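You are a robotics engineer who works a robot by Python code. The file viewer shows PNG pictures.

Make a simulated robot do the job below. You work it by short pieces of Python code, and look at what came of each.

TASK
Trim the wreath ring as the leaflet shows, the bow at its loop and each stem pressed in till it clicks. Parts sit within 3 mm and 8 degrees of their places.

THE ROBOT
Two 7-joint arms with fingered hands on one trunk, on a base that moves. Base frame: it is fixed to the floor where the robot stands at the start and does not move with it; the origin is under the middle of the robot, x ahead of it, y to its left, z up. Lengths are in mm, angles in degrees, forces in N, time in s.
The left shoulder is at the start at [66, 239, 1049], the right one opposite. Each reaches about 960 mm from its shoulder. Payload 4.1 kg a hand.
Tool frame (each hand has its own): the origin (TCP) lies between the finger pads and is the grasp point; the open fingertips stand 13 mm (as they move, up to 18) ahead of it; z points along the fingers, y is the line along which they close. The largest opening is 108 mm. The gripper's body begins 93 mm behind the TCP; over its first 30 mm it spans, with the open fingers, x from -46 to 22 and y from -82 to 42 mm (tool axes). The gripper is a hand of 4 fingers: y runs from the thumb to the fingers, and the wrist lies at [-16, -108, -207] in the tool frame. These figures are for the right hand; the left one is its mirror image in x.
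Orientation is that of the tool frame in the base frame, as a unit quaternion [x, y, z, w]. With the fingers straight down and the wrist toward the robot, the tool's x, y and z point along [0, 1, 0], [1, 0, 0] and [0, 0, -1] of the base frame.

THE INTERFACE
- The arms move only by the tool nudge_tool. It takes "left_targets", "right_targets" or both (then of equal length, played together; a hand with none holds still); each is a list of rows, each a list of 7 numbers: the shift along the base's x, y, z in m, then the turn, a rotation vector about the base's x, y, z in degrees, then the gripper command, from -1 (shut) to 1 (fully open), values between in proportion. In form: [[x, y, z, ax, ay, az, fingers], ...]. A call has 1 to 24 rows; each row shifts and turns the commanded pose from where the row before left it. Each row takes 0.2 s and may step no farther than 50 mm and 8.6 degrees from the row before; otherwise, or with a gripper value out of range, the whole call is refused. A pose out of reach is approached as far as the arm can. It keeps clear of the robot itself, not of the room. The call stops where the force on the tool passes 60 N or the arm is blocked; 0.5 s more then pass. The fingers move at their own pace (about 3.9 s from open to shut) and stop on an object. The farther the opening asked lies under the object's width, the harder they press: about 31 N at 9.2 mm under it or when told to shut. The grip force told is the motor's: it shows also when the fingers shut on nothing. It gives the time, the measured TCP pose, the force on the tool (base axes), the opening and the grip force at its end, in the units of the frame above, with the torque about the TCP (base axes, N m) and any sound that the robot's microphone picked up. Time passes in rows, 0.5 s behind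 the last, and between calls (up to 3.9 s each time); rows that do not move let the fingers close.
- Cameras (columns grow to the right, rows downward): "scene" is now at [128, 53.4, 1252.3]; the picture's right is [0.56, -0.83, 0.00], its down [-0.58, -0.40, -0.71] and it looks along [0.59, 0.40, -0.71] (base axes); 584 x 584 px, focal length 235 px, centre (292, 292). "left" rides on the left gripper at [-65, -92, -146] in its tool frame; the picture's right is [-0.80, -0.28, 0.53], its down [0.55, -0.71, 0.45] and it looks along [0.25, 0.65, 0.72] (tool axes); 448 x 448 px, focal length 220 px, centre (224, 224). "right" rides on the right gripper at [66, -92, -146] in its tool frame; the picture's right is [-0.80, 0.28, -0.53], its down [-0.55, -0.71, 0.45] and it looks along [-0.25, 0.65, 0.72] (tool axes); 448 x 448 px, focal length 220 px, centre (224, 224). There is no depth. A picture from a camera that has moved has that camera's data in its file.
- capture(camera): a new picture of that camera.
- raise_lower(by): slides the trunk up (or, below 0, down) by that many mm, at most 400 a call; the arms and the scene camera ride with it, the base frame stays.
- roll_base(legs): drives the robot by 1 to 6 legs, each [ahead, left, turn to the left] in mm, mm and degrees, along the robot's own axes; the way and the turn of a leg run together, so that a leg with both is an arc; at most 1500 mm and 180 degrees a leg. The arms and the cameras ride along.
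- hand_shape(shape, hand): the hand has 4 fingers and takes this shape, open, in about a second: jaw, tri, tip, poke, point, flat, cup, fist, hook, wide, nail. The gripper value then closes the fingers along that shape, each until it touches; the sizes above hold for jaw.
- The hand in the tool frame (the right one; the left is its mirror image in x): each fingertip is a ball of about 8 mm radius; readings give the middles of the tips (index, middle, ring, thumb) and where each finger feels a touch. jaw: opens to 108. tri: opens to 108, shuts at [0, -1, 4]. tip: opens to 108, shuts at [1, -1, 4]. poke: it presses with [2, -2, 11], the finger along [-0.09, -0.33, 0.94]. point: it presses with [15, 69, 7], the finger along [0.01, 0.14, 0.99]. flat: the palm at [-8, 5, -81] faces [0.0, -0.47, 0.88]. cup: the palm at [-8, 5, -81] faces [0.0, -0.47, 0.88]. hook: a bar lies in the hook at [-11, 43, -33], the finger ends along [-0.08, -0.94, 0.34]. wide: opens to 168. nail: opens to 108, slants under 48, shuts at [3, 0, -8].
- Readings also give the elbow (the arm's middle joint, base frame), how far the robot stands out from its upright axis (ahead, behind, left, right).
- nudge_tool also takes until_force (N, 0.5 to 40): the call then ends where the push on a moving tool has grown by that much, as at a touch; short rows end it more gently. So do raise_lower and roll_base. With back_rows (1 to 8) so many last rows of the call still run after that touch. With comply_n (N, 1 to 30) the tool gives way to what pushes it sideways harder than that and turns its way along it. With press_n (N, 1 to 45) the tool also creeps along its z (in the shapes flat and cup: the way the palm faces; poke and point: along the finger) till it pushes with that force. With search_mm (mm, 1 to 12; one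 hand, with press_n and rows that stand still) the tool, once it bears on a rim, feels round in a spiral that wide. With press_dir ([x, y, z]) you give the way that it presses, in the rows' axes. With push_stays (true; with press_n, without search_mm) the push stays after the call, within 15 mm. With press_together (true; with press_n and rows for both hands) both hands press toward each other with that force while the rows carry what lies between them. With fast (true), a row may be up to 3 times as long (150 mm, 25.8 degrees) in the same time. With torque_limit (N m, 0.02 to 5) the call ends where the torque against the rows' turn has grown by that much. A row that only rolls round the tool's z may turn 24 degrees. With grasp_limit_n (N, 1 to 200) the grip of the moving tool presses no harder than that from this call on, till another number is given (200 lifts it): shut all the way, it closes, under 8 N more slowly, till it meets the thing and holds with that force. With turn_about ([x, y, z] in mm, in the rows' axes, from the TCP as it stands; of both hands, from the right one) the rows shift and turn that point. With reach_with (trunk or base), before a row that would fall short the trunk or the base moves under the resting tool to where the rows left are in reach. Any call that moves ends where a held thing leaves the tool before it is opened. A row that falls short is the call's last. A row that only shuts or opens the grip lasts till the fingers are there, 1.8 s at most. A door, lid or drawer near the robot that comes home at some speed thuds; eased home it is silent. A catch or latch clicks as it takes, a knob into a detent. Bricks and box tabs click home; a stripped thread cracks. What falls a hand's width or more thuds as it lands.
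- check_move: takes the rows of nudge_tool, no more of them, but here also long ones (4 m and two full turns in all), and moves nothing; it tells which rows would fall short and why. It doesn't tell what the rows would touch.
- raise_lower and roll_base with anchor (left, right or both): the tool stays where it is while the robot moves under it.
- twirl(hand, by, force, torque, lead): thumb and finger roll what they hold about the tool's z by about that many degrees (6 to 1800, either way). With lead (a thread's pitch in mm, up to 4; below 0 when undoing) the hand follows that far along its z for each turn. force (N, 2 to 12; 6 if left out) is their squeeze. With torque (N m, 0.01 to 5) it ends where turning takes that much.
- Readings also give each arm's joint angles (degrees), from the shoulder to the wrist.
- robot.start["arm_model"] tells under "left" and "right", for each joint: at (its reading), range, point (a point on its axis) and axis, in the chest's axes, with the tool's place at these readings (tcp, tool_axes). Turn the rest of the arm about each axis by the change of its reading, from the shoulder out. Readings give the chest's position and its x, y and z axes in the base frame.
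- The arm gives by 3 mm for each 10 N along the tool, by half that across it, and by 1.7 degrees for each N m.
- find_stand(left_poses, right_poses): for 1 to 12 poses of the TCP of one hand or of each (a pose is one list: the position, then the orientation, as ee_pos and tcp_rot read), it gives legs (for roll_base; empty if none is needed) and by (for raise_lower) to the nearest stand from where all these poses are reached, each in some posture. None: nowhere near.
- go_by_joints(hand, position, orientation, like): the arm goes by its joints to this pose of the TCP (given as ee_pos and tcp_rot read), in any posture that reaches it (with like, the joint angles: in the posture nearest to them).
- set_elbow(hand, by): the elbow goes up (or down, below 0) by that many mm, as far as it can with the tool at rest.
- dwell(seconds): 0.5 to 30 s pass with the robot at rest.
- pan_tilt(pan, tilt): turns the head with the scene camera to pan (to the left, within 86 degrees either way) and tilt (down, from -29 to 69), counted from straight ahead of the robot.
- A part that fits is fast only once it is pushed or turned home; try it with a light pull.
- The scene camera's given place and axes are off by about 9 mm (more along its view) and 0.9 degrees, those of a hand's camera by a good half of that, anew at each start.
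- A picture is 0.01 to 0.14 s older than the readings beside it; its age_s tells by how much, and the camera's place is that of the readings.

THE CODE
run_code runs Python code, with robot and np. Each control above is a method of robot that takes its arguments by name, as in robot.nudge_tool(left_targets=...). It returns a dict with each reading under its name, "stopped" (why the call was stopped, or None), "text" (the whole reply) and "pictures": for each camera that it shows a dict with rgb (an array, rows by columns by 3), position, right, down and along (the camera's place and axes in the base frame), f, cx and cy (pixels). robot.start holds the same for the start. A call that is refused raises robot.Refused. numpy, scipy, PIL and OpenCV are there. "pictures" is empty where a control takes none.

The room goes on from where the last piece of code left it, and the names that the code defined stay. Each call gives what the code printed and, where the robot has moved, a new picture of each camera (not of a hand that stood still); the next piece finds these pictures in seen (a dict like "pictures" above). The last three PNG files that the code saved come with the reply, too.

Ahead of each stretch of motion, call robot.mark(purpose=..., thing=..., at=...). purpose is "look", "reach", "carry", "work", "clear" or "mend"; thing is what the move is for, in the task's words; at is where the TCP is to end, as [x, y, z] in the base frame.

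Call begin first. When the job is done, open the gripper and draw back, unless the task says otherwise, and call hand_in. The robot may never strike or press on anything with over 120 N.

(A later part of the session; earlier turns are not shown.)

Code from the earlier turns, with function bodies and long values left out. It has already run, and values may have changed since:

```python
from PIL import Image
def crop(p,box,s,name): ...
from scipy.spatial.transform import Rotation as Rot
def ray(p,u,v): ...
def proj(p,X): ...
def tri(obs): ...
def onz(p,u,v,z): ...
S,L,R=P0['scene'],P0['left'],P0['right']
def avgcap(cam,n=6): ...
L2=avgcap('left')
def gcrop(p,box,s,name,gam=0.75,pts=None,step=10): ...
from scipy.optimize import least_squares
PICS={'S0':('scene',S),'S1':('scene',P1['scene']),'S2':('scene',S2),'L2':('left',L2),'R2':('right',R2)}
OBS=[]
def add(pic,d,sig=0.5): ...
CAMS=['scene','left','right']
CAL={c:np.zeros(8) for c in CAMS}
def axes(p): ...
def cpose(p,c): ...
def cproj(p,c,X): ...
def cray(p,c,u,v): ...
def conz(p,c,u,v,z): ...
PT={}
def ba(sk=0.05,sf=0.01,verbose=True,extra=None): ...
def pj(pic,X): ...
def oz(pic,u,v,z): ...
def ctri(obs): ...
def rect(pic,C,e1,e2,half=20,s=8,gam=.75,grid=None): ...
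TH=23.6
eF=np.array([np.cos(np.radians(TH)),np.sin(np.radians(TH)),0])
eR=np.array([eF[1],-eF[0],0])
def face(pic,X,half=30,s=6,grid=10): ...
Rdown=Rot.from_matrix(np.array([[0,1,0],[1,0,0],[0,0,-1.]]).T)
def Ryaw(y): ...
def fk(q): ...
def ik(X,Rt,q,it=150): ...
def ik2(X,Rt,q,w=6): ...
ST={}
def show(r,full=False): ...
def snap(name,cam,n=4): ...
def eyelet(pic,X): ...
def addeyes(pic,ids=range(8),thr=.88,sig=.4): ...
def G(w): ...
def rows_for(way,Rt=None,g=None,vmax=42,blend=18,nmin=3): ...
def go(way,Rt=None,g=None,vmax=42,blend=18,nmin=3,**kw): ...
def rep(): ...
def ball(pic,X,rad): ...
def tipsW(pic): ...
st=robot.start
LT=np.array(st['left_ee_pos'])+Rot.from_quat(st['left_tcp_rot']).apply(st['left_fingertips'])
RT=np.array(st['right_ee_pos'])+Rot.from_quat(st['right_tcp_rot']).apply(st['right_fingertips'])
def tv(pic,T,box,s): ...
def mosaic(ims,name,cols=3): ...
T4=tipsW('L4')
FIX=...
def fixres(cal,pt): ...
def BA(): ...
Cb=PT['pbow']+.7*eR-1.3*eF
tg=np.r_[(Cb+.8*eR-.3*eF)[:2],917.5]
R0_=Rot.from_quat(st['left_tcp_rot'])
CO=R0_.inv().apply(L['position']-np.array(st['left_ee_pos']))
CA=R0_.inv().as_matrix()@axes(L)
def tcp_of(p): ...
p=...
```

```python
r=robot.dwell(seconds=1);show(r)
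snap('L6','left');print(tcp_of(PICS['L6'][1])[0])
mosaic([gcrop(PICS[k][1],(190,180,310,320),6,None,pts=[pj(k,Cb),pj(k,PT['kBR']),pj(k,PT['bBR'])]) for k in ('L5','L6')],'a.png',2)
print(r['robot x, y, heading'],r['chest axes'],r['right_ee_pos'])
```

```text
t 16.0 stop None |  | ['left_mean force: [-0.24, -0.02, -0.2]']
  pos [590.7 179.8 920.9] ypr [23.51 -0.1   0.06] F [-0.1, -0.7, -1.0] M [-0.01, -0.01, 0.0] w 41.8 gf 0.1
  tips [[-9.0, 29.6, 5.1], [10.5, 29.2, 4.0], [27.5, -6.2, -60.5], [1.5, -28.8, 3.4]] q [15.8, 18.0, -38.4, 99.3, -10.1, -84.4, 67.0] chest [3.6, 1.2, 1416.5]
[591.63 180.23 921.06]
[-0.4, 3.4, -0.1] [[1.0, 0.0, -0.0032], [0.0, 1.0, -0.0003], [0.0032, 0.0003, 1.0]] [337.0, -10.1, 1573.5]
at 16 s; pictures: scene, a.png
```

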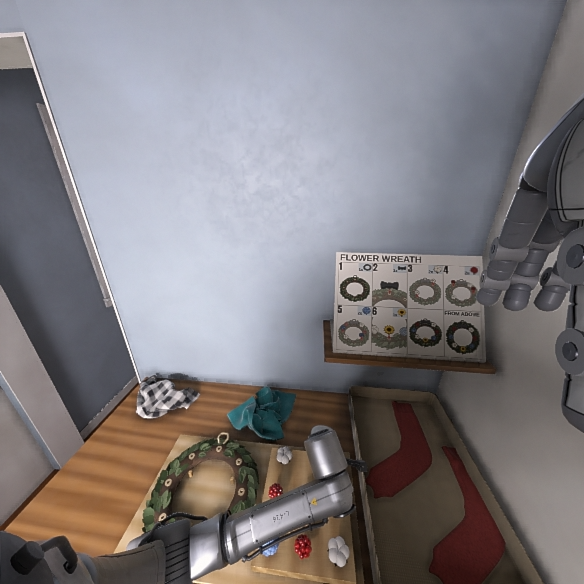

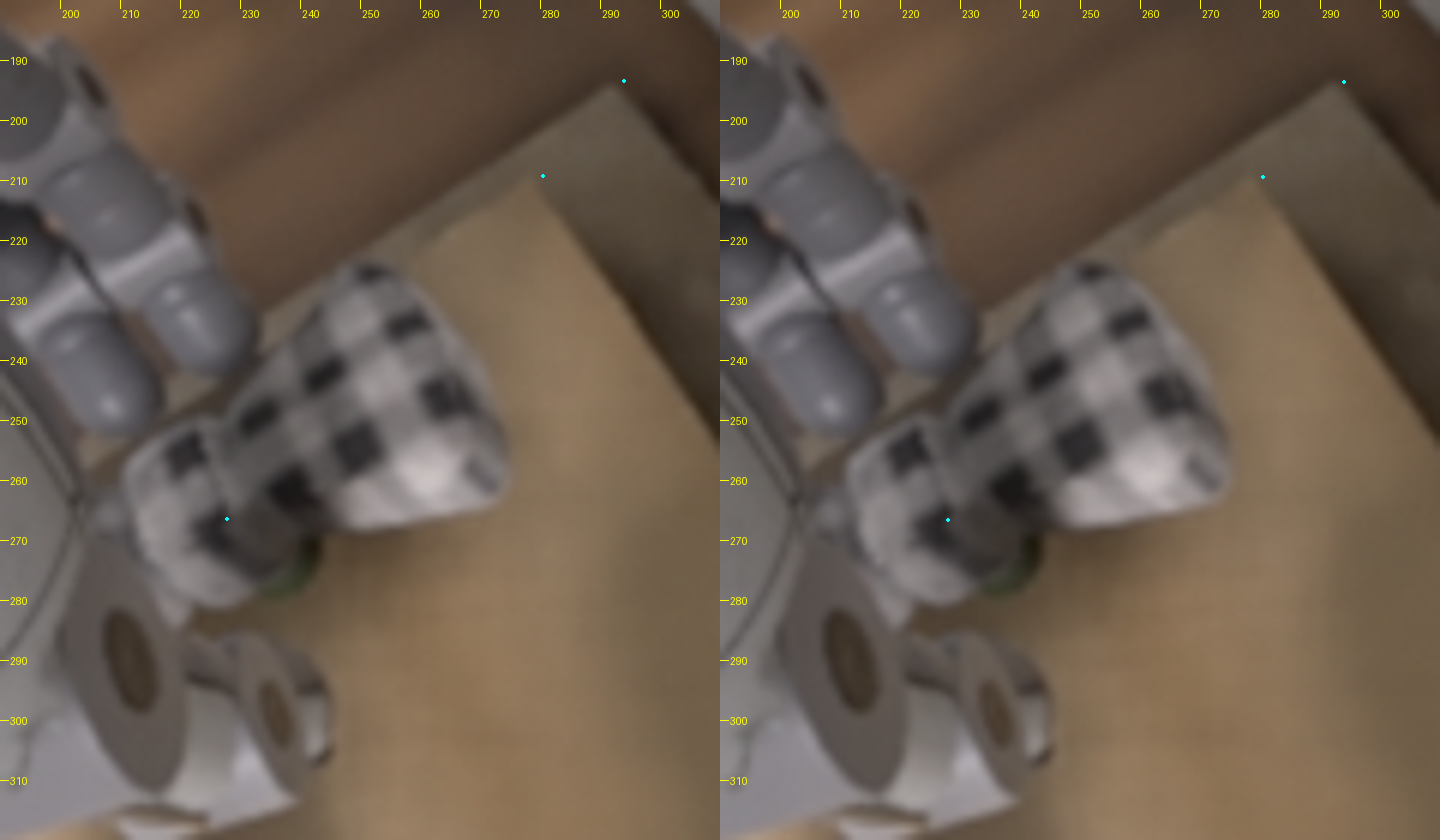

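```python
CO=np.array([-65,-92,-146.])
CA=Rot.from_matrix([ (PICS[k][1]['rot'].inv().as_matrix()@axes(PICS[k][1])) for k in ('L3','L4','L5')]).mean().as_matrix()
def setpose(p,t,Rm):
    A=Rm.as_matrix()@CA;p['pos0']=t+Rm.apply(CO);p['A0']=A;p['position']=p['pos0'].copy();p['right'],p['down'],p['along']=A.T
def prep(name):
    c,p=PICS[name]
    if 'pos0' in p: return
    if c=='left':
        t,Rm=tcp_of(p);p['tcam']=t
        setpose(p,(t+p['tcp'])/2,Rot.concatenate([Rm,p['rot']]).mean())
    else: p['pos0']=np.array(p['position'],float);p['A0']=axes(p)
    p['off']=np.zeros(6)
L2['tcp']=np.array([421.9,525.5,1098.9]);L2['rot']=PICS['L3'][1]['rot'];L2['tips']=np.array(st['left_fingertips'])
add('L5',{'kBR':(278,210.2),'bBR':(292,194),'sun':(310,386.5)},.6)
add('L5',{'H0':(26.54,390.79),'H1':(56.09,399.53)},1.)
add('L4',{'w1':(170+578/7,190+617/7),'w2':(170+651/7,190+589/7),'w3':(170+719/7,190+547/7),'w4':(170+758/7,190+623/7),'w5':(170+844/7,190+579/7)},.4)
add('L5',{'w1':(170+357/7,190+457/7),'w2':(170+442/7,190+417/7),'w3':(170+518/7,190+368/7),'w4':(170+555/7,190+451/7),'w5':(170+658/7,190+394/7)},.4)
FIXL=[(np.array(st['left_fingertips'][0]),216.3,211.8,.8),(np.array(st['left_fingertips'][1]),201.8,221,.8),(PICS['L4'][1]['tips'][0],224.3,231.8,.8),(PICS['L4'][1]['tips'][1],207.5,242.3,.8),(PICS['L5'][1]['tips'][0],225.3,234.8,.8),(PICS['L5'][1]['tips'][1],208.8,245.3,.8)]
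FIX=[f for f in FIX if f[0][0]!='L']
from scipy.sparse import lil_matrix
def pr(o,A,c,p,X):
    o2=o+A@c[:3];A2=A@Rot.from_rotvec(np.radians(c[3:6])).as_matrix();d=(np.array(X,float)-o2)@A2
    return np.array([p['cx'],p['cy']])+p['f']*d[...,:2]/d[...,2:3]
def BA():
    names=sorted({o[1] for o in OBS});pics=sorted({o[0] for o in OBS})
    for k in pics: prep(k)
    for n in names:
        if n not in PT:
            o=[q for q in OBS if q[1]==n][0];PT[n]=oz(o[0],o[2],o[3],915)
    x0=np.r_[np.concatenate([CAL[c][:6] for c in CAMS]),np.concatenate([PICS[k][1]['off'] for k in pics]),np.concatenate([PT[n] for n in names])]
    nb=18+6*len(pics);idx={n:i for i,n in enumerate(names)}
    grp={k:[o for o in OBS if o[0]==k] for k in pics}
    grp={k:(np.array([idx[o[1]] for o in v]),np.array([o[2:4] for o in v]),np.array([[o[4]] for o in v])) for k,v in grp.items()}
    def res(x):
        cal={c:x[6*i:6*i+6] for i,c in enumerate(CAMS)};X=x[nb:].reshape(-1,3);r=[]
        for i,k in enumerate(pics):
            c,p=PICS[k];off=x[18+6*i:24+6*i];o=p['pos0']+off[:3];A=Rot.from_rotvec(np.radians(off[3:])).as_matrix()@p['A0']
            ii,uv,sg=grp[k];r.append(((pr(o,A,cal[c],p,X[ii])-uv)/sg).ravel())
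            r.append(off/(np.array([.7,.7,.7,.1,.1,.1])*(1 if c=='left' else 1.4)))
            for f in FIX:
                if f[0]==k: r.append((pr(o,A,cal[c],p,f[1])-f[2:4])/(f[4]*1.8))
        for f in FIXL: r.append((pr(CO,CA,cal['left'],L2,f[0])-f[1:3])/f[3])
        for c in CAMS:
            k=1 if c=='scene' else .6;r.append(cal[c]/np.array([5*k,5*k,8*k,.6*k,.6*k,.6*k]))
        for g in ('H','k','b'):
            z=np.array([X[idx[n]][2] for n in names if n[0]==g and (n[1].isupper() or n[1].isdigit())]);r.append((z-z.mean())/.4)
        return np.concatenate(r)
    s=least_squares(res,x0,loss='soft_l1',f_scale=2,x_scale='jac');x=s.x
    for i,c in enumerate(CAMS): CAL[c]=np.r_[x[6*i:6*i+6],0,0]
    for i,k in enumerate(pics):
        p=PICS[k][1];p['off']=x[18+6*i:24+6*i];p['position']=p['pos0']+p['off'][:3];p['right'],p['down'],p['along']=(Rot.from_rotvec(np.radians(p['off'][3:])).as_matrix()@p['A0']).T
    for n in names: PT[n]=x[nb:].reshape(-1,3)[idx[n]]
    print('cost',s.cost)
BA();rep()
for k in ('L2','L3','L4','L5'): p=PICS[k][1];print(k,'fit',tcp_of(p)[0],'read',p['tcp'],'cam',p['tcam'],p['off'])
print(tg)
Image.fromarray(np.vstack([np.hstack([rect(pic,np.r_[Cb[:2],z],eR,-eF,(25,25),7,.6,10) for pic in ('S1','S2','L4','L5')]) for z in (PT['kBR'][2],PT['w1'][2])])).save('b.png')
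```

```text
cost 19.94589848165361
scene [ 8.34  0.21 15.53  0.54  0.53  0.05]
left [-2.02  2.53 -2.83  0.08  0.33 -0.05]
right [-1.58  3.53 -3.44 -0.09 -0.02 -0.05]
H0 [468.6  489.23 900.23] []
H1 [470.16 409.23 900.37] []
H2 [414.64 351.3  900.46] []
H3 [334.27 349.61 900.38] []
H4 [276.28 405.27 900.36] []
H5 [274.97 485.84 900.37] []
H6 [330.94 543.87 900.43] []
H7 [411.08 545.09 900.46] []
bBL [452.45 661.76 866.95] []
bBR [683.36 130.84 866.92] []
bFL [163.23 536.79 866.93] []
bFR [395.42   5.11 866.94] []
kBL [558.35 348.77 893.7 ] []
kBR [648.64 139.57 893.8 ] []
kFL [320.86 244.3  893.74] []
kFR [410.32  35.23 893.7 ] []
pberA [452.73 264.52 917.3 ] []
pberB [396.31 154.75 918.55] []
pbluA [482.75 192.35 919.8 ] []
pbluB [365.05 225.96 919.52] []
pbow [591.45 183.73 915.21] []
pcotA [542.82 292.12 920.58] []
pcotB [427.54  82.57 919.82] []
sun [514.67 121.14 924.34] []
w1 [597.38 181.89 924.98] []
w2 [600.38 170.42 924.92] []
w3 [605.01 160.43 924.67] []
w4 [593.56 155.32 925.5 ] []
w5 [598.65 143.58 924.22] []
L2 fit [ 421.55  526.21 1098.88] read [ 421.9  525.5 1098.9] cam [ 421.64  527.24 1099.33] [-0.18 -0.09 -0.18 -0.02  0.02 -0.01]
L3 fit [ 421.98  525.76 1099.66] read [ 422.1  525.  1099.3] cam [ 421.85  526.87 1099.75] [-0.02 -0.13  0.14 -0.01 -0.   -0.01]
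L4 fit [595.15 183.58 975.92] read [594.5 184.2 976.1] cam [595.34 183.25 975.54] [ 0.15 -0.13  0.08  0.01 -0.01 -0.03]
L5 fit [590.65 180.72 920.75] read [590.6 179.9 920.8] cam [590.47 181.86 921.26] [ 0.11 -0.08 -0.23 -0.03 -0.   -0.  ]
[592.23 181.05 917.5 ]
at 16 s; pictures: b.png
```

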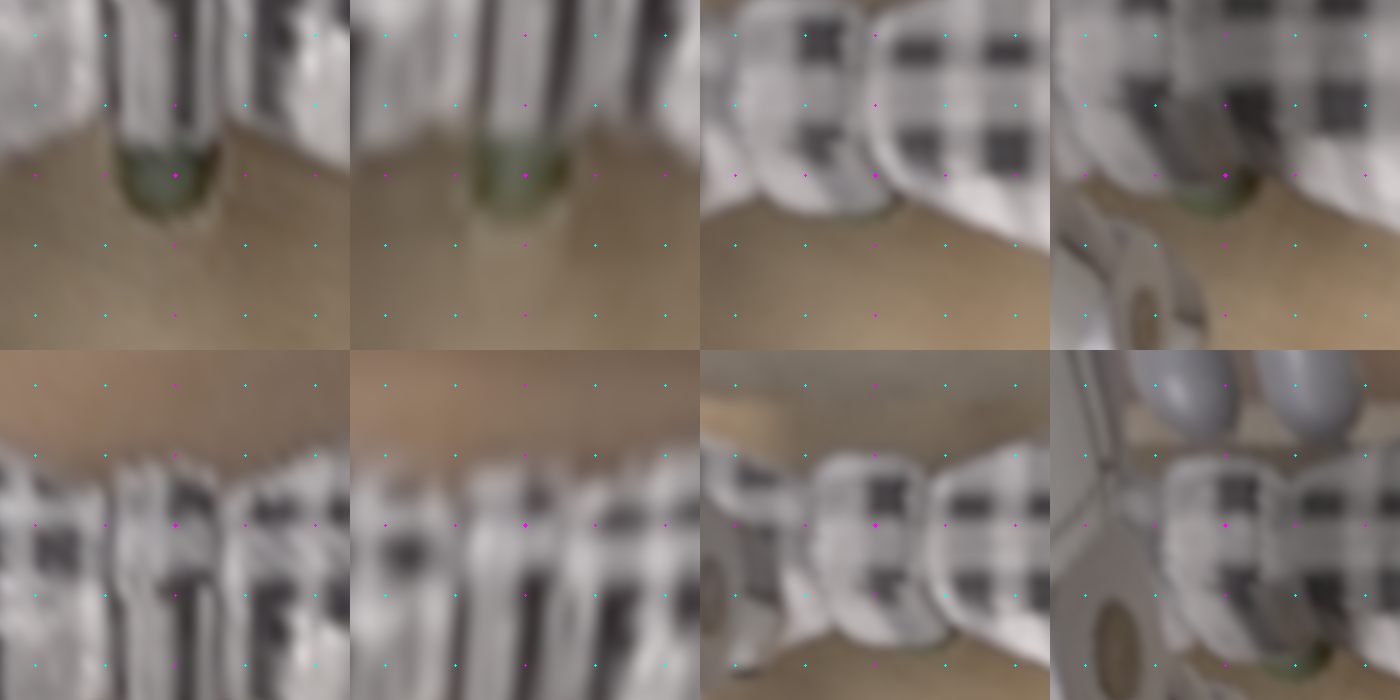

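```python
def snapL(name,n=4):
    snap(name,'left',n);prep(name);return PICS[name][1]
robot.mark(purpose='reach',thing='bow',at=[591.4,182,918.5])
r=robot.nudge_tool(left_targets=[[.0008,.0014,-.0022,0,0,0,G(36)],[0,0,0,0,0,0,-1],[0,0,0,0,0,0,-1],[0,0,0,0,0,0,-1]],grasp_limit_n=20);show(r)
p=snapL('L7');print(tcp_of(p)[0])
gcrop(p,(170,190,310,330),7,'a.png',pts=sum([ball('L7',t,8) for t in tipsW('L7')[[0,1,3]]],[])+[pj('L7',PT[k]) for k in ('kBR','bBR','w1','w2','w3','w4','w5')])
```

```text
t 18.5 stop None |  | ['left_mean force: [0.72, 0.21, 0.02]', 'left_touch: [[-8.1, 10.2, 4.7], [9.4, 11.0, 3.7], -, [0.0, -12.6, 2.9]]', "left joints allow a turn about the tool's z of: [260.0, -80.0]"]
  pos [591.3 181.8 918.2] ypr [23.51 -0.1   0.06] F [0.7, 0.4, 0.3] M [-0.01, -0.02, 0.01] w 16.1 gf 19.5
  tips [[-9.6, 15.4, 4.0], [8.7, 15.3, 4.2], [27.4, -6.1, -69.1], [0.2, -18.3, 3.1]] q [15.7, 18.1, -38.4, 98.9, -10.2, -83.9, 67.1] chest [3.8, 1.2, 1416.5]
[591.5  182.11 917.72]
at 18 s; pictures: scene, left, a.png
```

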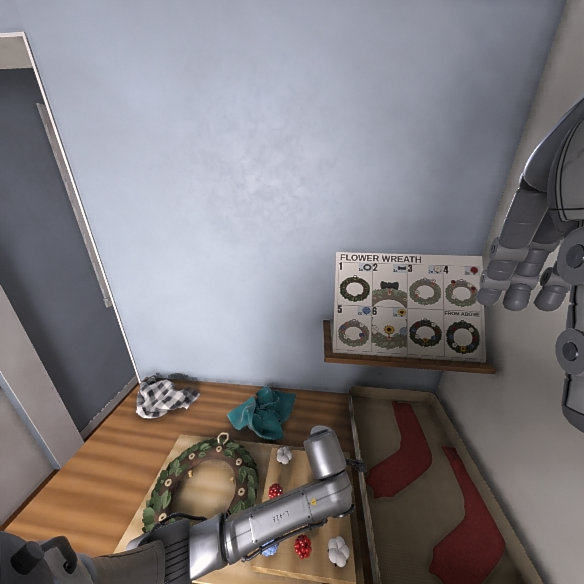

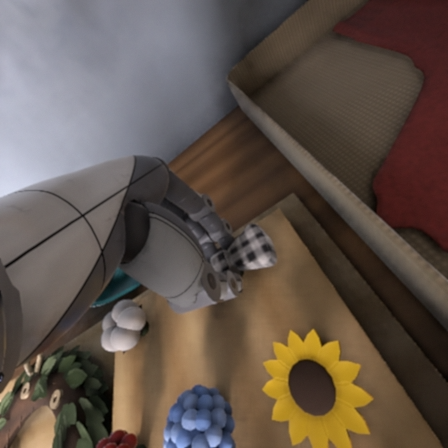

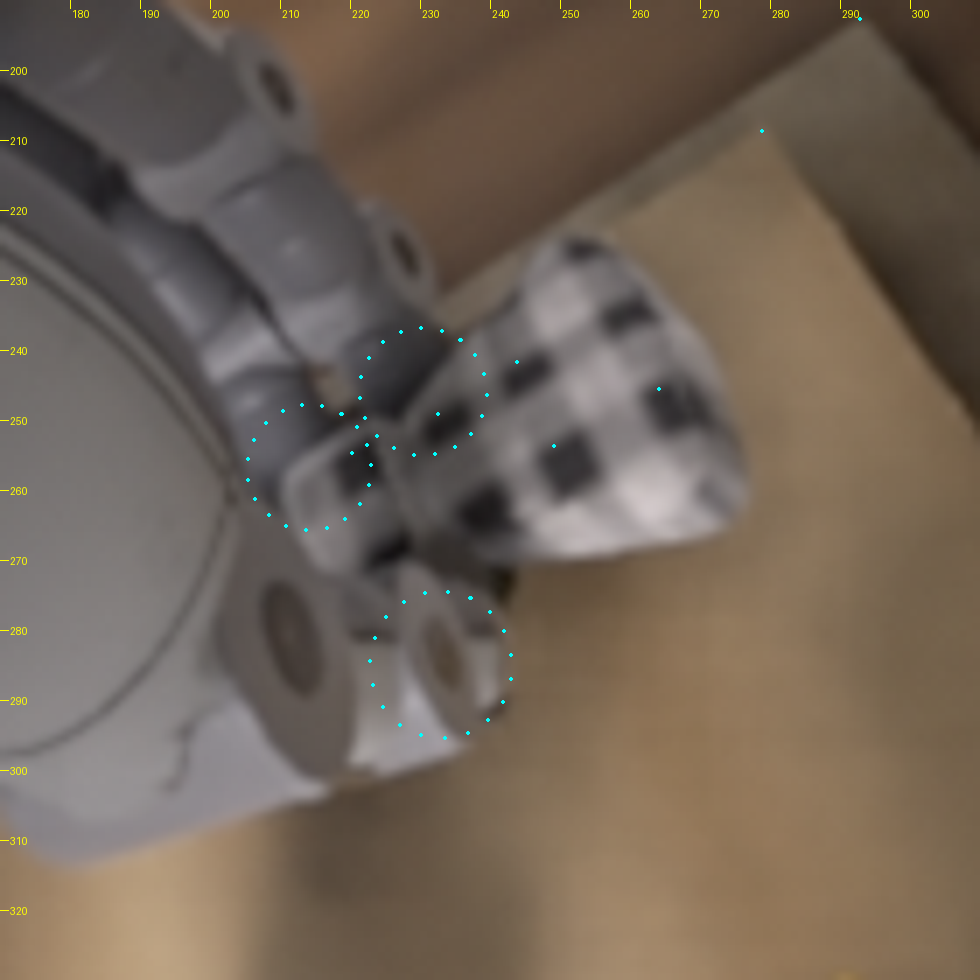

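```python
robot.mark(purpose='carry',thing='bow',at=[468.6,488.5,925])
c=np.array(ST['left_ee_pos'])
r=go([c+[0,0,55]],None,-1,vmax=13)
p=snapL('L8');t,Rm=tcp_of(p);print(t)
gcrop(p,(190,210,300,320),9,'a.png',gam=.6,pts=[pj('L8',t+Rm.apply([0,0,z])) for z in range(0,61,10)])
```

```text
t 20.4 stop None |  | ['left_touch: [[-8.8, 9.8, 5.0], [8.9, 9.5, 4.4], -, [-0.6, -11.8, 2.8]]', "left joints allow a turn about the tool's z of: [270.0, -60.0]"]
  pos [592.9 184.3 973.4] ypr [23.41  0.    0.  ] F [-0.4, 0.5, 0.1] M [0.0, 0.0, 0.02] w 16.1 gf 19.9
  tips [[-9.6, 15.4, 4.0], [8.7, 15.3, 4.2], [26.4, -5.1, -70.6], [0.2, -18.3, 3.1]] q [18.1, 19.0, -36.6, 106.2, -7.5, -92.4, 64.4] chest [3.8, 1.2, 1416.2]
[592.82 184.05 973.56]
at 20 s; pictures: scene, left, a.png
```

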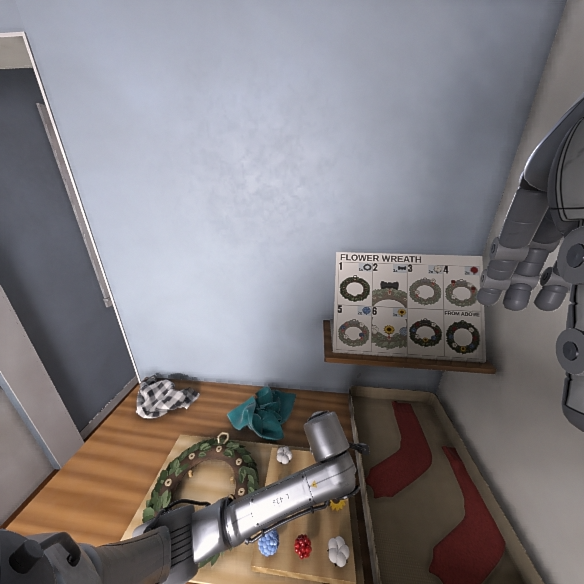

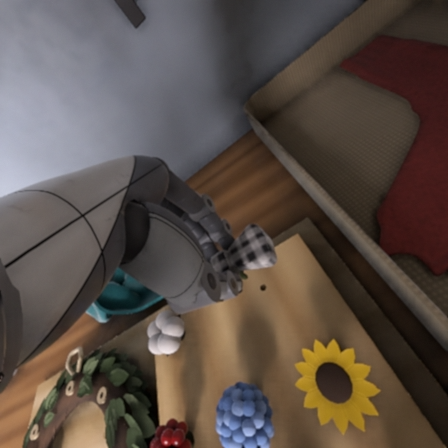

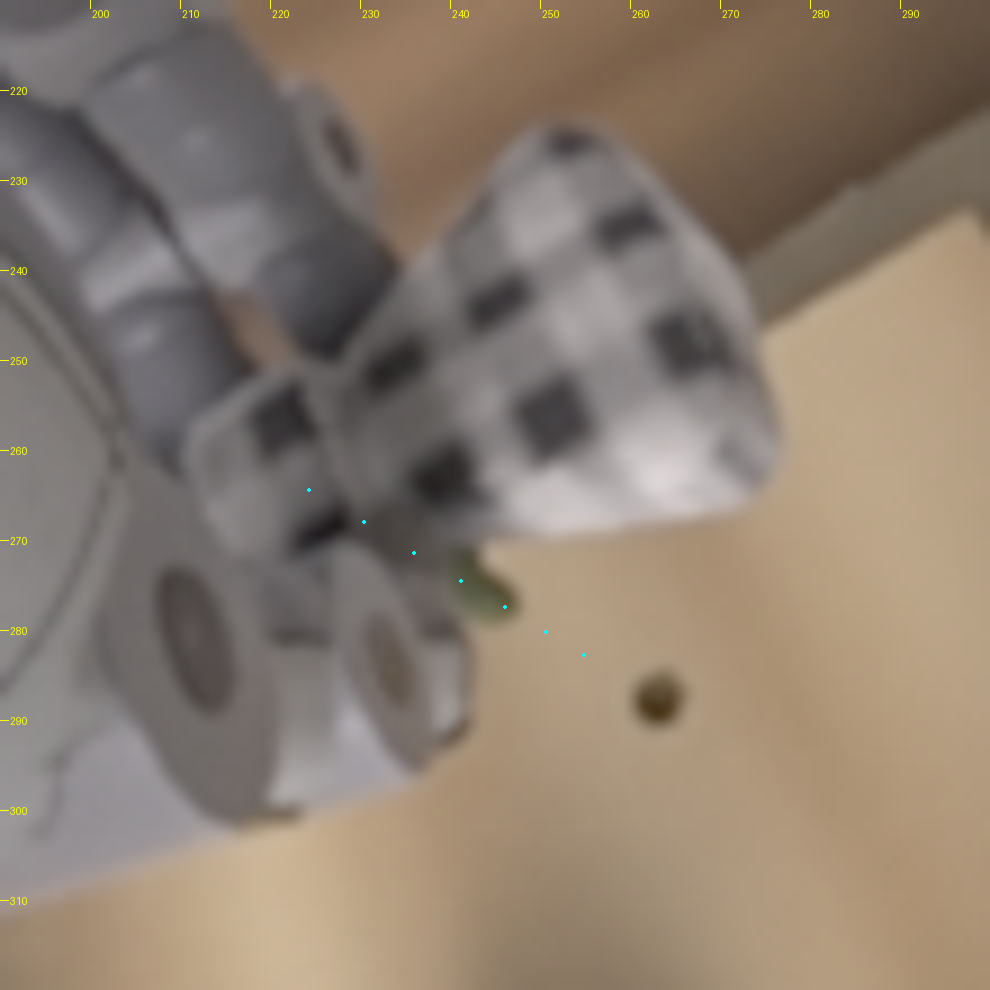

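```python
print('block hole',oz('L8',263.1,287.5,893.7))
print('loop',ctri([('S2',209,341),('L2',275.5,249.5),('S3',225,433)]))
H=PT['H0']
c=np.array(ST['left_ee_pos'])
r=go([c+[-4,12,30],np.r_[H[:2]+[15,-35],1003],np.r_[H[:2],962]],Ryaw(25),-1)
p=snapL('L9');t,Rm=tcp_of(p);print(t)
addeyes('L9',thr=.9)
gcrop(p,(190,210,300,320),9,'a.png',gam=.6,pts=[pj('L9',t+Rm.apply([0,0,z])) for z in range(0,71,10)]+[pj('L9',H)])
Image.fromarray(rect('L9',t+[0,0,7],eR,-eF,(55,30),9,.6,10)).save('b.png')
```

```text
block hole [592.64 183.47 893.7 ]
loop (array([513.69, 508.92, 905.41]), [[0.8, -0.5], [0.4, 1.2], [-0.2, -0.0]])
t 24.2 stop None |  | ['left_touch: [[-8.1, 10.1, 4.8], [10.0, 9.7, 4.1], -, [0.7, -11.4, 2.7]]', "left joints allow a turn about the tool's z of: [240.0, -210.0]"]
  pos [466.4 484.6 962.9] ypr [25.16 -0.1   0.06] F [0.3, -0.1, -1.0] M [-0.01, -0.01, -0.01] w 15.7 gf 20.2
  tips [[-9.0, 14.2, 4.3], [10.1, 14.8, 4.8], [26.4, -5.1, -70.6], [0.5, -18.1, 3.2]] q [-11.8, 42.8, -7.6, 118.4, 12.2, -69.7, 49.7] chest [3.4, 1.5, 1417.9]
[467.26 485.05 963.05]
L9 0 score 0.92 d [ 0.1 -1. ] [253.44 282.33]
L9 1 score 0.98 d [ 0.2 -0.7] [336.41 274.3 ]
L9 7 score 0.94 d [ 0.5 -1.2] [204.26 340.15]
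at 24 s; pictures: scene, left, a.png, b.png
```

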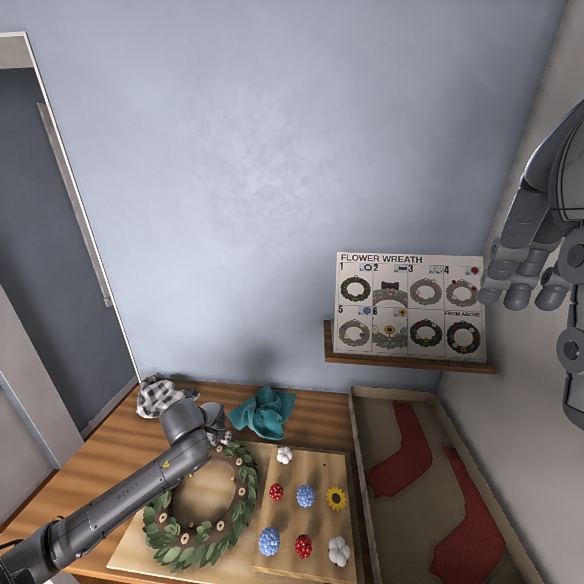

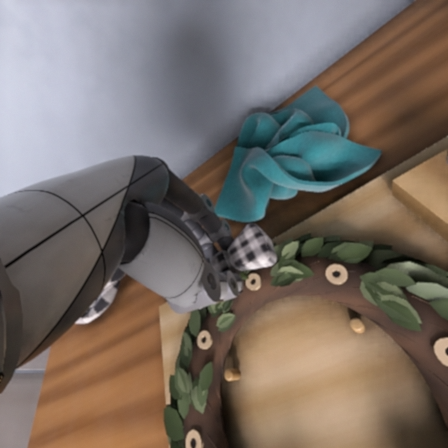

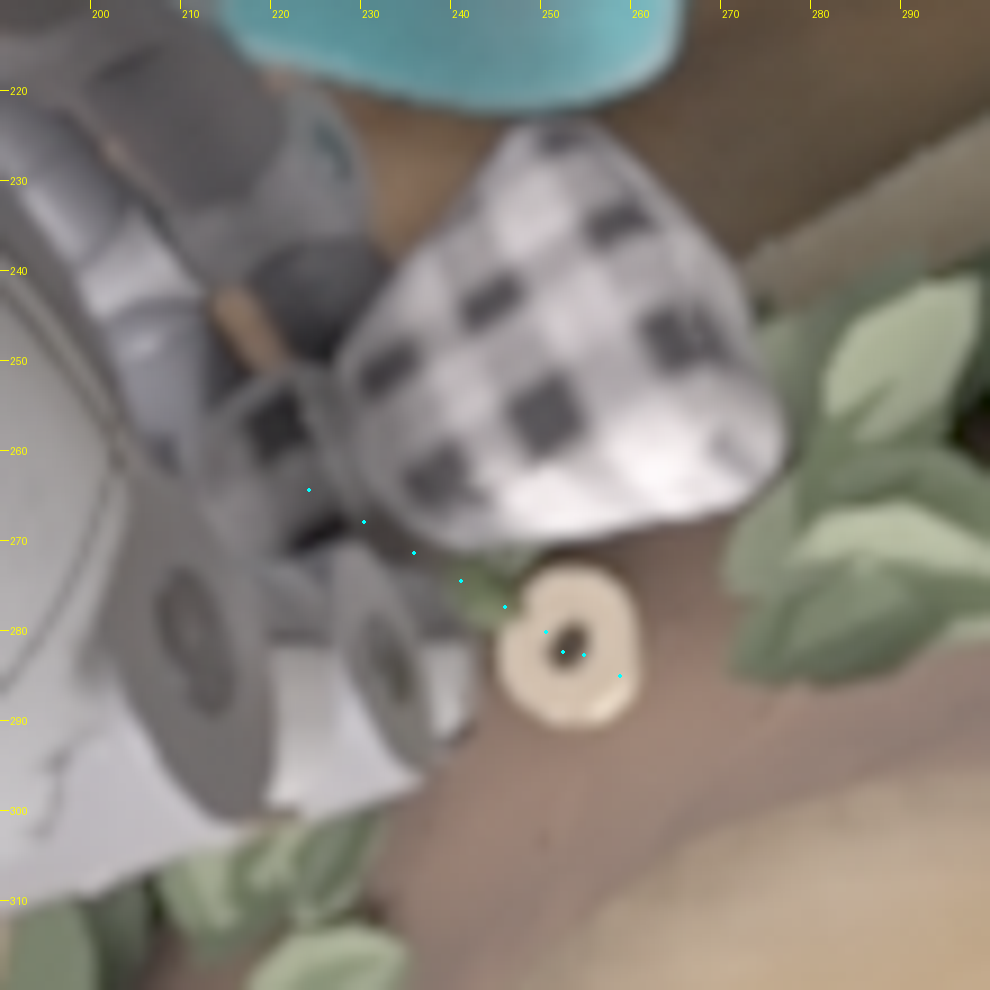

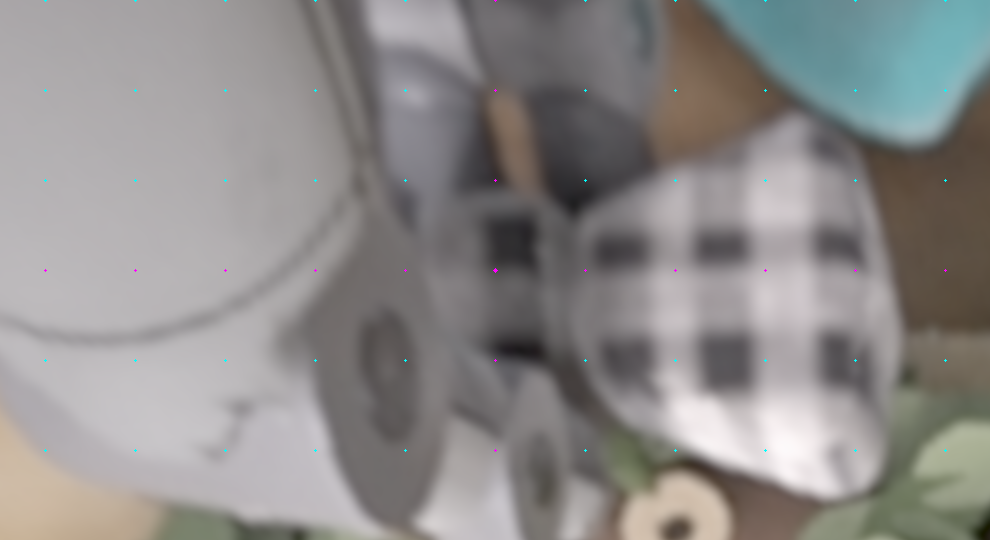

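```python
def descend(dxy,dz_fast,dz_slow,g=-1,f=4,step=2.2):
    n1=max(2,int(np.ceil(dz_fast/5)));n2=int(np.ceil(dz_slow/step));k=max(1,n1-1)
    rows=[[dxy[0]/1000/k*(i<k),dxy[1]/1000/k*(i<k),-dz_fast/n1/1000,0,0,0,g] for i in range(n1)]+[[0,0,-dz_slow/n2/1000,0,0,0,g]]*n2
    r=robot.nudge_tool(left_targets=[[float(a) for a in q] for q in rows],until_force=f);show(r);return r
r=descend((1.1,2.2),20,19)
p=snapL('L10');t,Rm=tcp_of(p);print(t)
addeyes('L10',ids=[1,2,6,7],thr=.9)
gcrop(p,(190,210,300,320),9,'a.png',gam=.6,pts=[pj('L10',t+Rm.apply([0,0,z])) for z in range(0,41,10)]+[pj('L10',H)])
```

```text
t 27.3 stop None |  | ['left_touch: [[-15.6, 19.9, -41.7], [8.1, 14.1, -14.2], [27.7, 4.0, -38.0], [-0.8, -10.8, -31.5]]', "left joints allow a turn about the tool's z of: [240.0, -200.0]"]
  pos [469.3 489.5 923.9] ypr [25.16 -0.04  0.16] F [-0.2, -0.3, -0.3] M [-0.03, 0.02, -0.01] w 4.7 gf 19.8
  tips [[-10.7, 6.0, 3.3], [11.1, 2.1, 0.1], [26.4, -5.1, -70.6], [-2.0, -2.0, 0.4]] q [-11.8, 40.9, -9.7, 112.3, 9.8, -63.9, 49.7] chest [3.4, 1.5, 1418.3]
[469.2  488.97 924.14]
L10 1 score 0.97 d [ 3.5 -6.1] [341.57 256.28]
L10 7 score 0.16 d [ 4.5 -4.2] [185.28 335.06]
at 27 s; pictures: scene, left, a.png
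```

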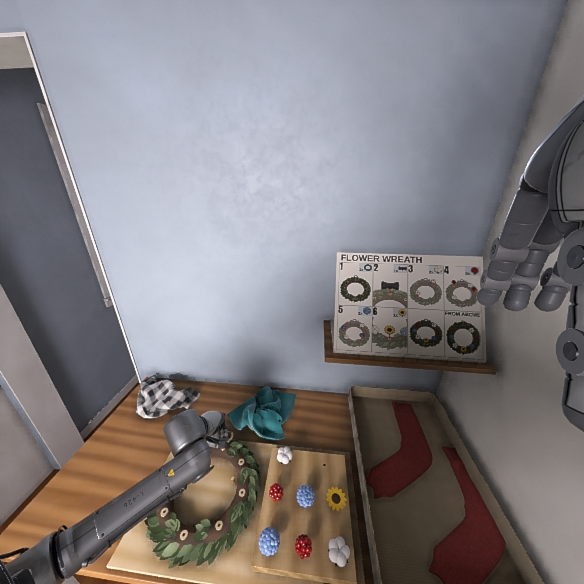

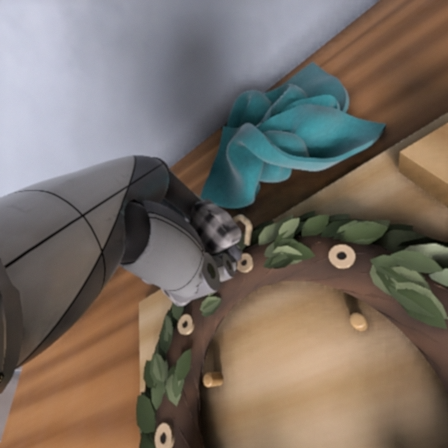

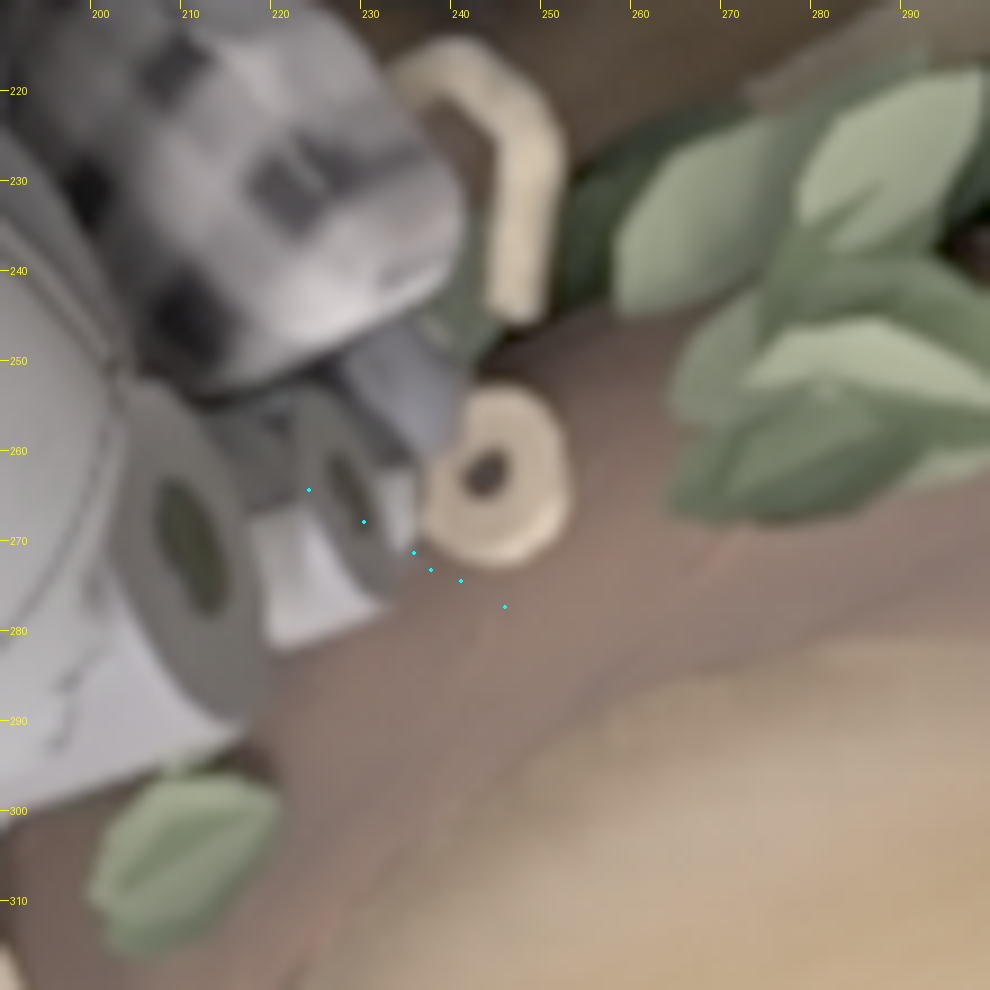

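```python
OBS[:]=[o for o in OBS if o[0]!='L10']
print(r['text'])
p=snapL('L10',10);snap('S10','scene',10);snap('R10','right',10)
gcrop(p,(140,170,280,310),7,'a.png',gam=.5,pts=[pj('L10',t+Rm.apply(x)) for x in [[-15.6,19.9,-41.7],[8.1,14.1,-14.2],[27.7,4.0,-38.0],[-0.8,-10.8,-31.5]]+ST['left_fingertips']])
gcrop(PICS['S10'][1],(130,395,290,584),6,'b.png',gam=.6,pts=[pj('S10',PT[f'H{i}']) for i in range(8)])
for i,uv in {0:(244.3,262.6),1:(341.6,256.3),7:(185.5,324),6:(164,436)}.items():
    X=oz('L10',*uv,900.4);print(i,X,X-PT[f'H{i}'])
for i in range(8):
    e=eyelet('S10',PT[f'H{i}']+[6,-2,0]);print(i,e[0],e[1]-PT[f'H{i}'])
```

```text
time: 27.3
left_ee_pos: [469.3, 489.5, 923.9]
left_tcp_rot: [0.536, 0.844, 0.001, -0.001]
left_force: [-0.2, -0.3, -0.3]
left_moment: [-0.03, 0.02, -0.01]
left_grip_width: 4.7
left_grip_force: 19.8
left_shape: tri
left_fingertips: [[-10.7, 6.0, 3.3], [11.1, 2.1, 0.1], [26.4, -5.1, -70.6], [-2.0, -2.0, 0.4]]
left_touch: [[-15.6, 19.9, -41.7], [8.1, 14.1, -14.2], [27.7, 4.0, -38.0], [-0.8, -10.8, -31.5]]
left_joint angles: [-11.8, 40.9, -9.7, 112.3, 9.8, -63.9, 49.7]
left_elbow: [25.3, 483.5, 1128.3]
right_ee_pos: [337.0, -8.5, 1574.0]
right_tcp_rot: [0.707, 0.707, -0.001, 0.0]
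right_force: [-0.3, 0.2, -1.1]
right_moment: [-0.02, -0.01, -0.01]
right_grip_width: 107.9
right_grip_force: 0.1
right_shape: jaw
right_fingertips: [[8.5, 61.2, 4.4], [-10.0, 61.9, 3.5], [-28.0, 61.7, -0.1], [-7.3, -60.6, 2.5]]
right_joint angles: [124.2, 45.3, -48.0, 109.7, -76.9, 115.1, -84.4]
right_elbow: [366.3, -319.4, 1702.4]
left joints allow a turn about the tool's z of: [240.0, -200.0]
trunk travel left (down, up): [-925.0, 15.0]
robot x, y, heading: [-0.4, 3.4, -0.1]
stands out: [515.0, 289.0, 568.0, 388.0]
chest position: [3.4, 1.5, 1418.3]
chest axes: [[1.0, 0.0, -0.0024], [0.0, 1.0, -0.0014], [0.0024, 0.0014, 1.0]]
head pan, tilt: [30.0, 23.9]
0 [478.05 482.94 900.4 ] [ 9.45 -6.3   0.17]
1 [473.63 403.11 900.4 ] [ 3.47 -6.12  0.03]
7 [424.79 542.69 900.4 ] [13.71 -2.41 -0.06]
6 [345.35 547.36 900.4 ] [14.41  3.5  -0.03]
0 0.359336261434249 [ 6.  -7.3  0. ]
1 0.9347727686031599 [ 1.6 -5.8  0. ]
2 0.9420772076301347 [-1.5 -1.7  0. ]
3 0.9429183312973394 [-1.5  4.   0. ]
4 0.16314106459761005 [ 3.  -0.5  0. ]
5 0.6341345140559679 [7.6 5.5 0. ]
6 0.2964362313318357 [ 7.8 -8.   0. ]
7 0.254333726014888 [0.  5.5 0. ]
at 27 s; pictures: a.png, b.png
```

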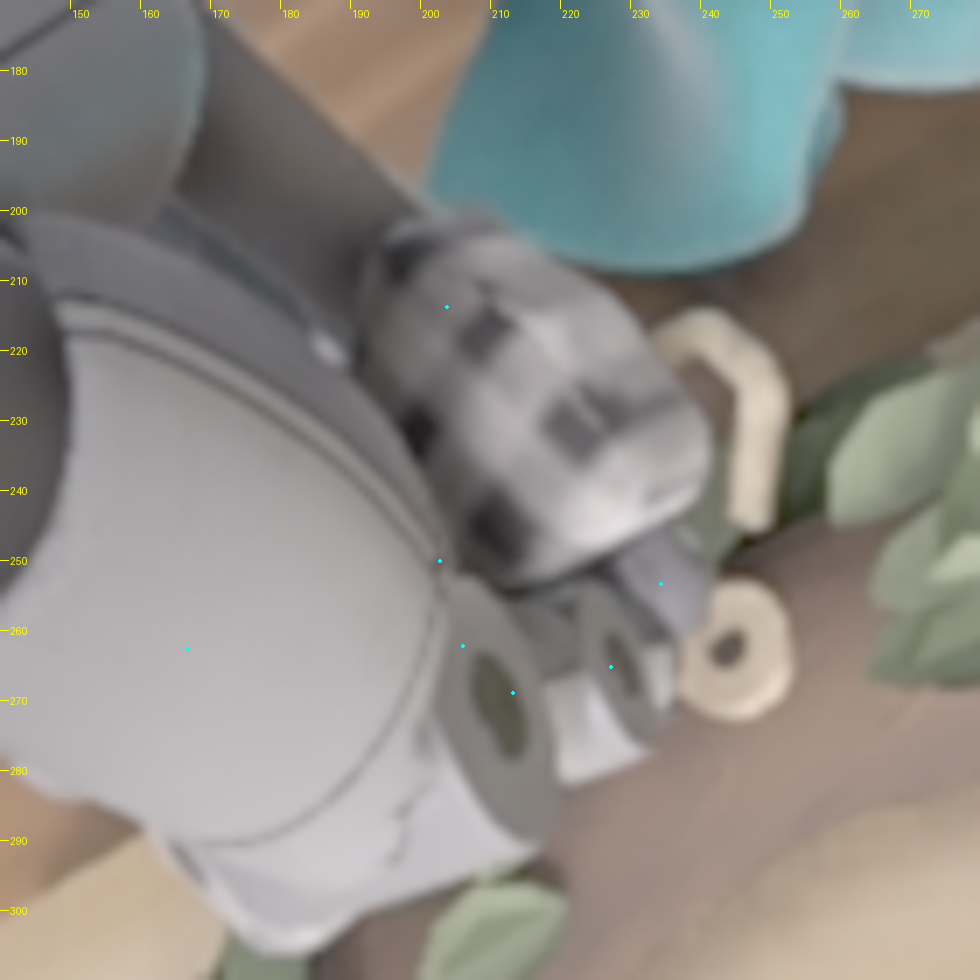

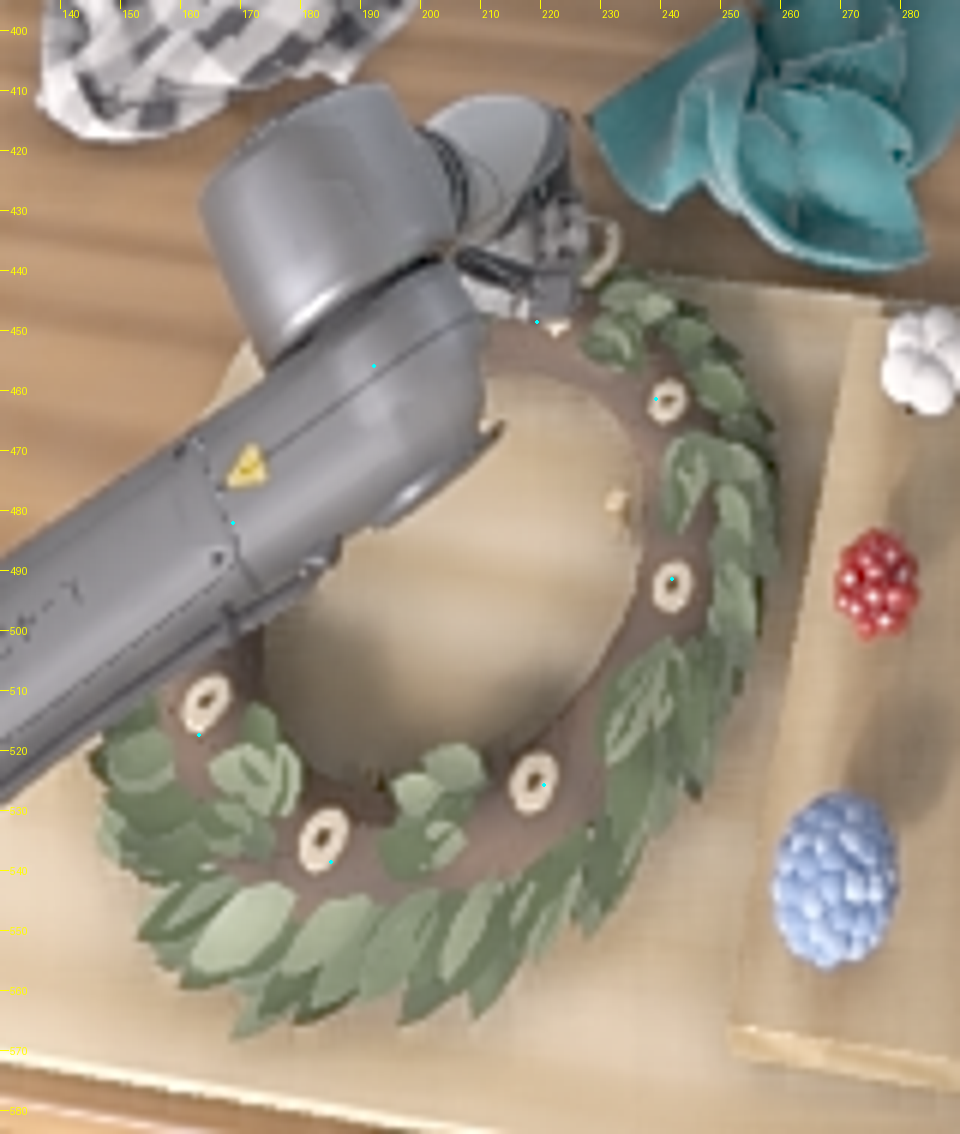

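```python
c7=lambda x,y:(170+x/7,190+y/7)
W={k:PT[k] for k in ('w1','w2','w3','w4','w5')}
for k,a,b in (('w6',(801,503),(618,309)),('w7',(759,446),(569,249)),('w8',(880,658),(703,484)),('w9',(688,661),(479,499))):
    W[k],e=ctri([('L4',*c7(*a)),('L5',*c7(*b))]);print(k,W[k],e)
B0=np.array([592.3,183.3,893.7]);RB=Ryaw(23.6)
WB={k:RB.inv().apply(v-B0) for k,v in W.items()};print(WB)
CL=lambda X:pr(CO,CA,CAL['left'],L2,X)
def bowpose(obs,x0,prior=None):
    def res(x):
        Rm=Rot.from_rotvec(x[3:],degrees=True)
        r=np.concatenate([(CL(x[:3]+Rm.apply(WB[k]))-uv)/(2 if k in('w7','w8') else 1) for k,uv in obs.items()])
        if prior is not None: r=np.r_[r,(x[:3]+Rm.apply([0,0,-22])-prior)/np.array([10,3,6])]
        return r
    s=least_squares(res,x0);Rm=Rot.from_rotvec(s.x[3:],degrees=True)
    print('cost %.2f'%s.cost,'rv',s.x[3:],'centre',s.x[:3]+Rm.apply([0,0,-22]),'pegtip',s.x[:3]+Rm.apply([0,0,14]),CL(s.x[:3]+Rm.apply([0,0,14])),'axis',Rm.apply([0,0,1]));return s.x
c9=lambda x,y:(190+x/9,210+y/9)
bowpose({'w1':c9(278,425),'w2':c9(387,370),'w3':c9(491,300),'w4':c9(545,417),'w5':c9(682,340),'w6':c9(620,221),'w7':c9(560,137),'w8':c9(734,458),'w9':c9(437,480)},np.r_[0,0,24,0,0,0.])
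cq=lambda x,y:(140+x/7,170+y/7)
o10={'w7':cq(402,262),'w6':cq(485,333),'w5':cq(574,428),'w8':cq(672,492),'w3':cq(413,432),'w4':cq(499,535)}
for rv in ([0,0,0],[0,-30,0],[30,-30,0],[-30,0,0]): bowpose(o10,np.r_[0,0,-10.,rv],np.array([0,3,-30]))
gcrop(p,(215,225,260,285),16,'a.png',gam=.6)
```

```text
w6 [610.3  148.48 923.55] [[0.2, -0.2], [-0.2, 0.2]]
w7 [618.54 153.32 925.72] [[-0.0, 0.0], [0.0, -0.0]]
w8 [589.39 141.05 919.38] [[0.3, -0.3], [-0.3, 0.3]]
w9 [590.24 166.19 923.14] [[0.1, -0.2], [-0.1, 0.2]]
{'w1': array([ -3.33,   4.1 , -31.28]), 'w2': array([-15.04,   2.25, -31.22]), 'w3': array([-26.04,   2.5 , -30.97]), 'w4': array([-26.15, -10.05, -31.8 ]), 'w5': array([-38.94, -10.08, -30.52]), 'w6': array([-39.12,   2.56, -29.85]), 'w7': array([-37.98,  12.04, -32.02]), 'w8': array([-37.55, -19.58, -25.68]), 'w9': array([-14.86,  -8.74, -29.44])}
cost 0.36 rv [-2.07 -1.48 -0.01] centre [-0.2  -2.27 -0.32] pegtip [-1.12 -0.98 35.64] [245.35 276.5 ] axis [-0.03  0.04  1.  ]
cost 1.60 rv [-30.78 -24.86  -7.71] centre [  7.59   1.7  -30.66] pegtip [-5.52 20.49 -2.9 ] [220.94 241.01] axis [-0.36  0.52  0.77]
cost 1.60 rv [-30.78 -24.86  -7.71] centre [  7.59   1.7  -30.66] pegtip [-5.52 20.49 -2.9 ] [220.94 241.01] axis [-0.36  0.52  0.77]
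cost 1.60 rv [-30.78 -24.86  -7.71] centre [  7.59   1.7  -30.66] pegtip [-5.52 20.49 -2.9 ] [220.94 241.01] axis [-0.36  0.52  0.77]
cost 1.60 rv [-30.78 -24.86  -7.71] centre [  7.59   1.7  -30.66] pegtip [-5.52 20.49 -2.9 ] [220.94 241.01] axis [-0.36  0.52  0.77]
at 27 s; pictures: a.png
```

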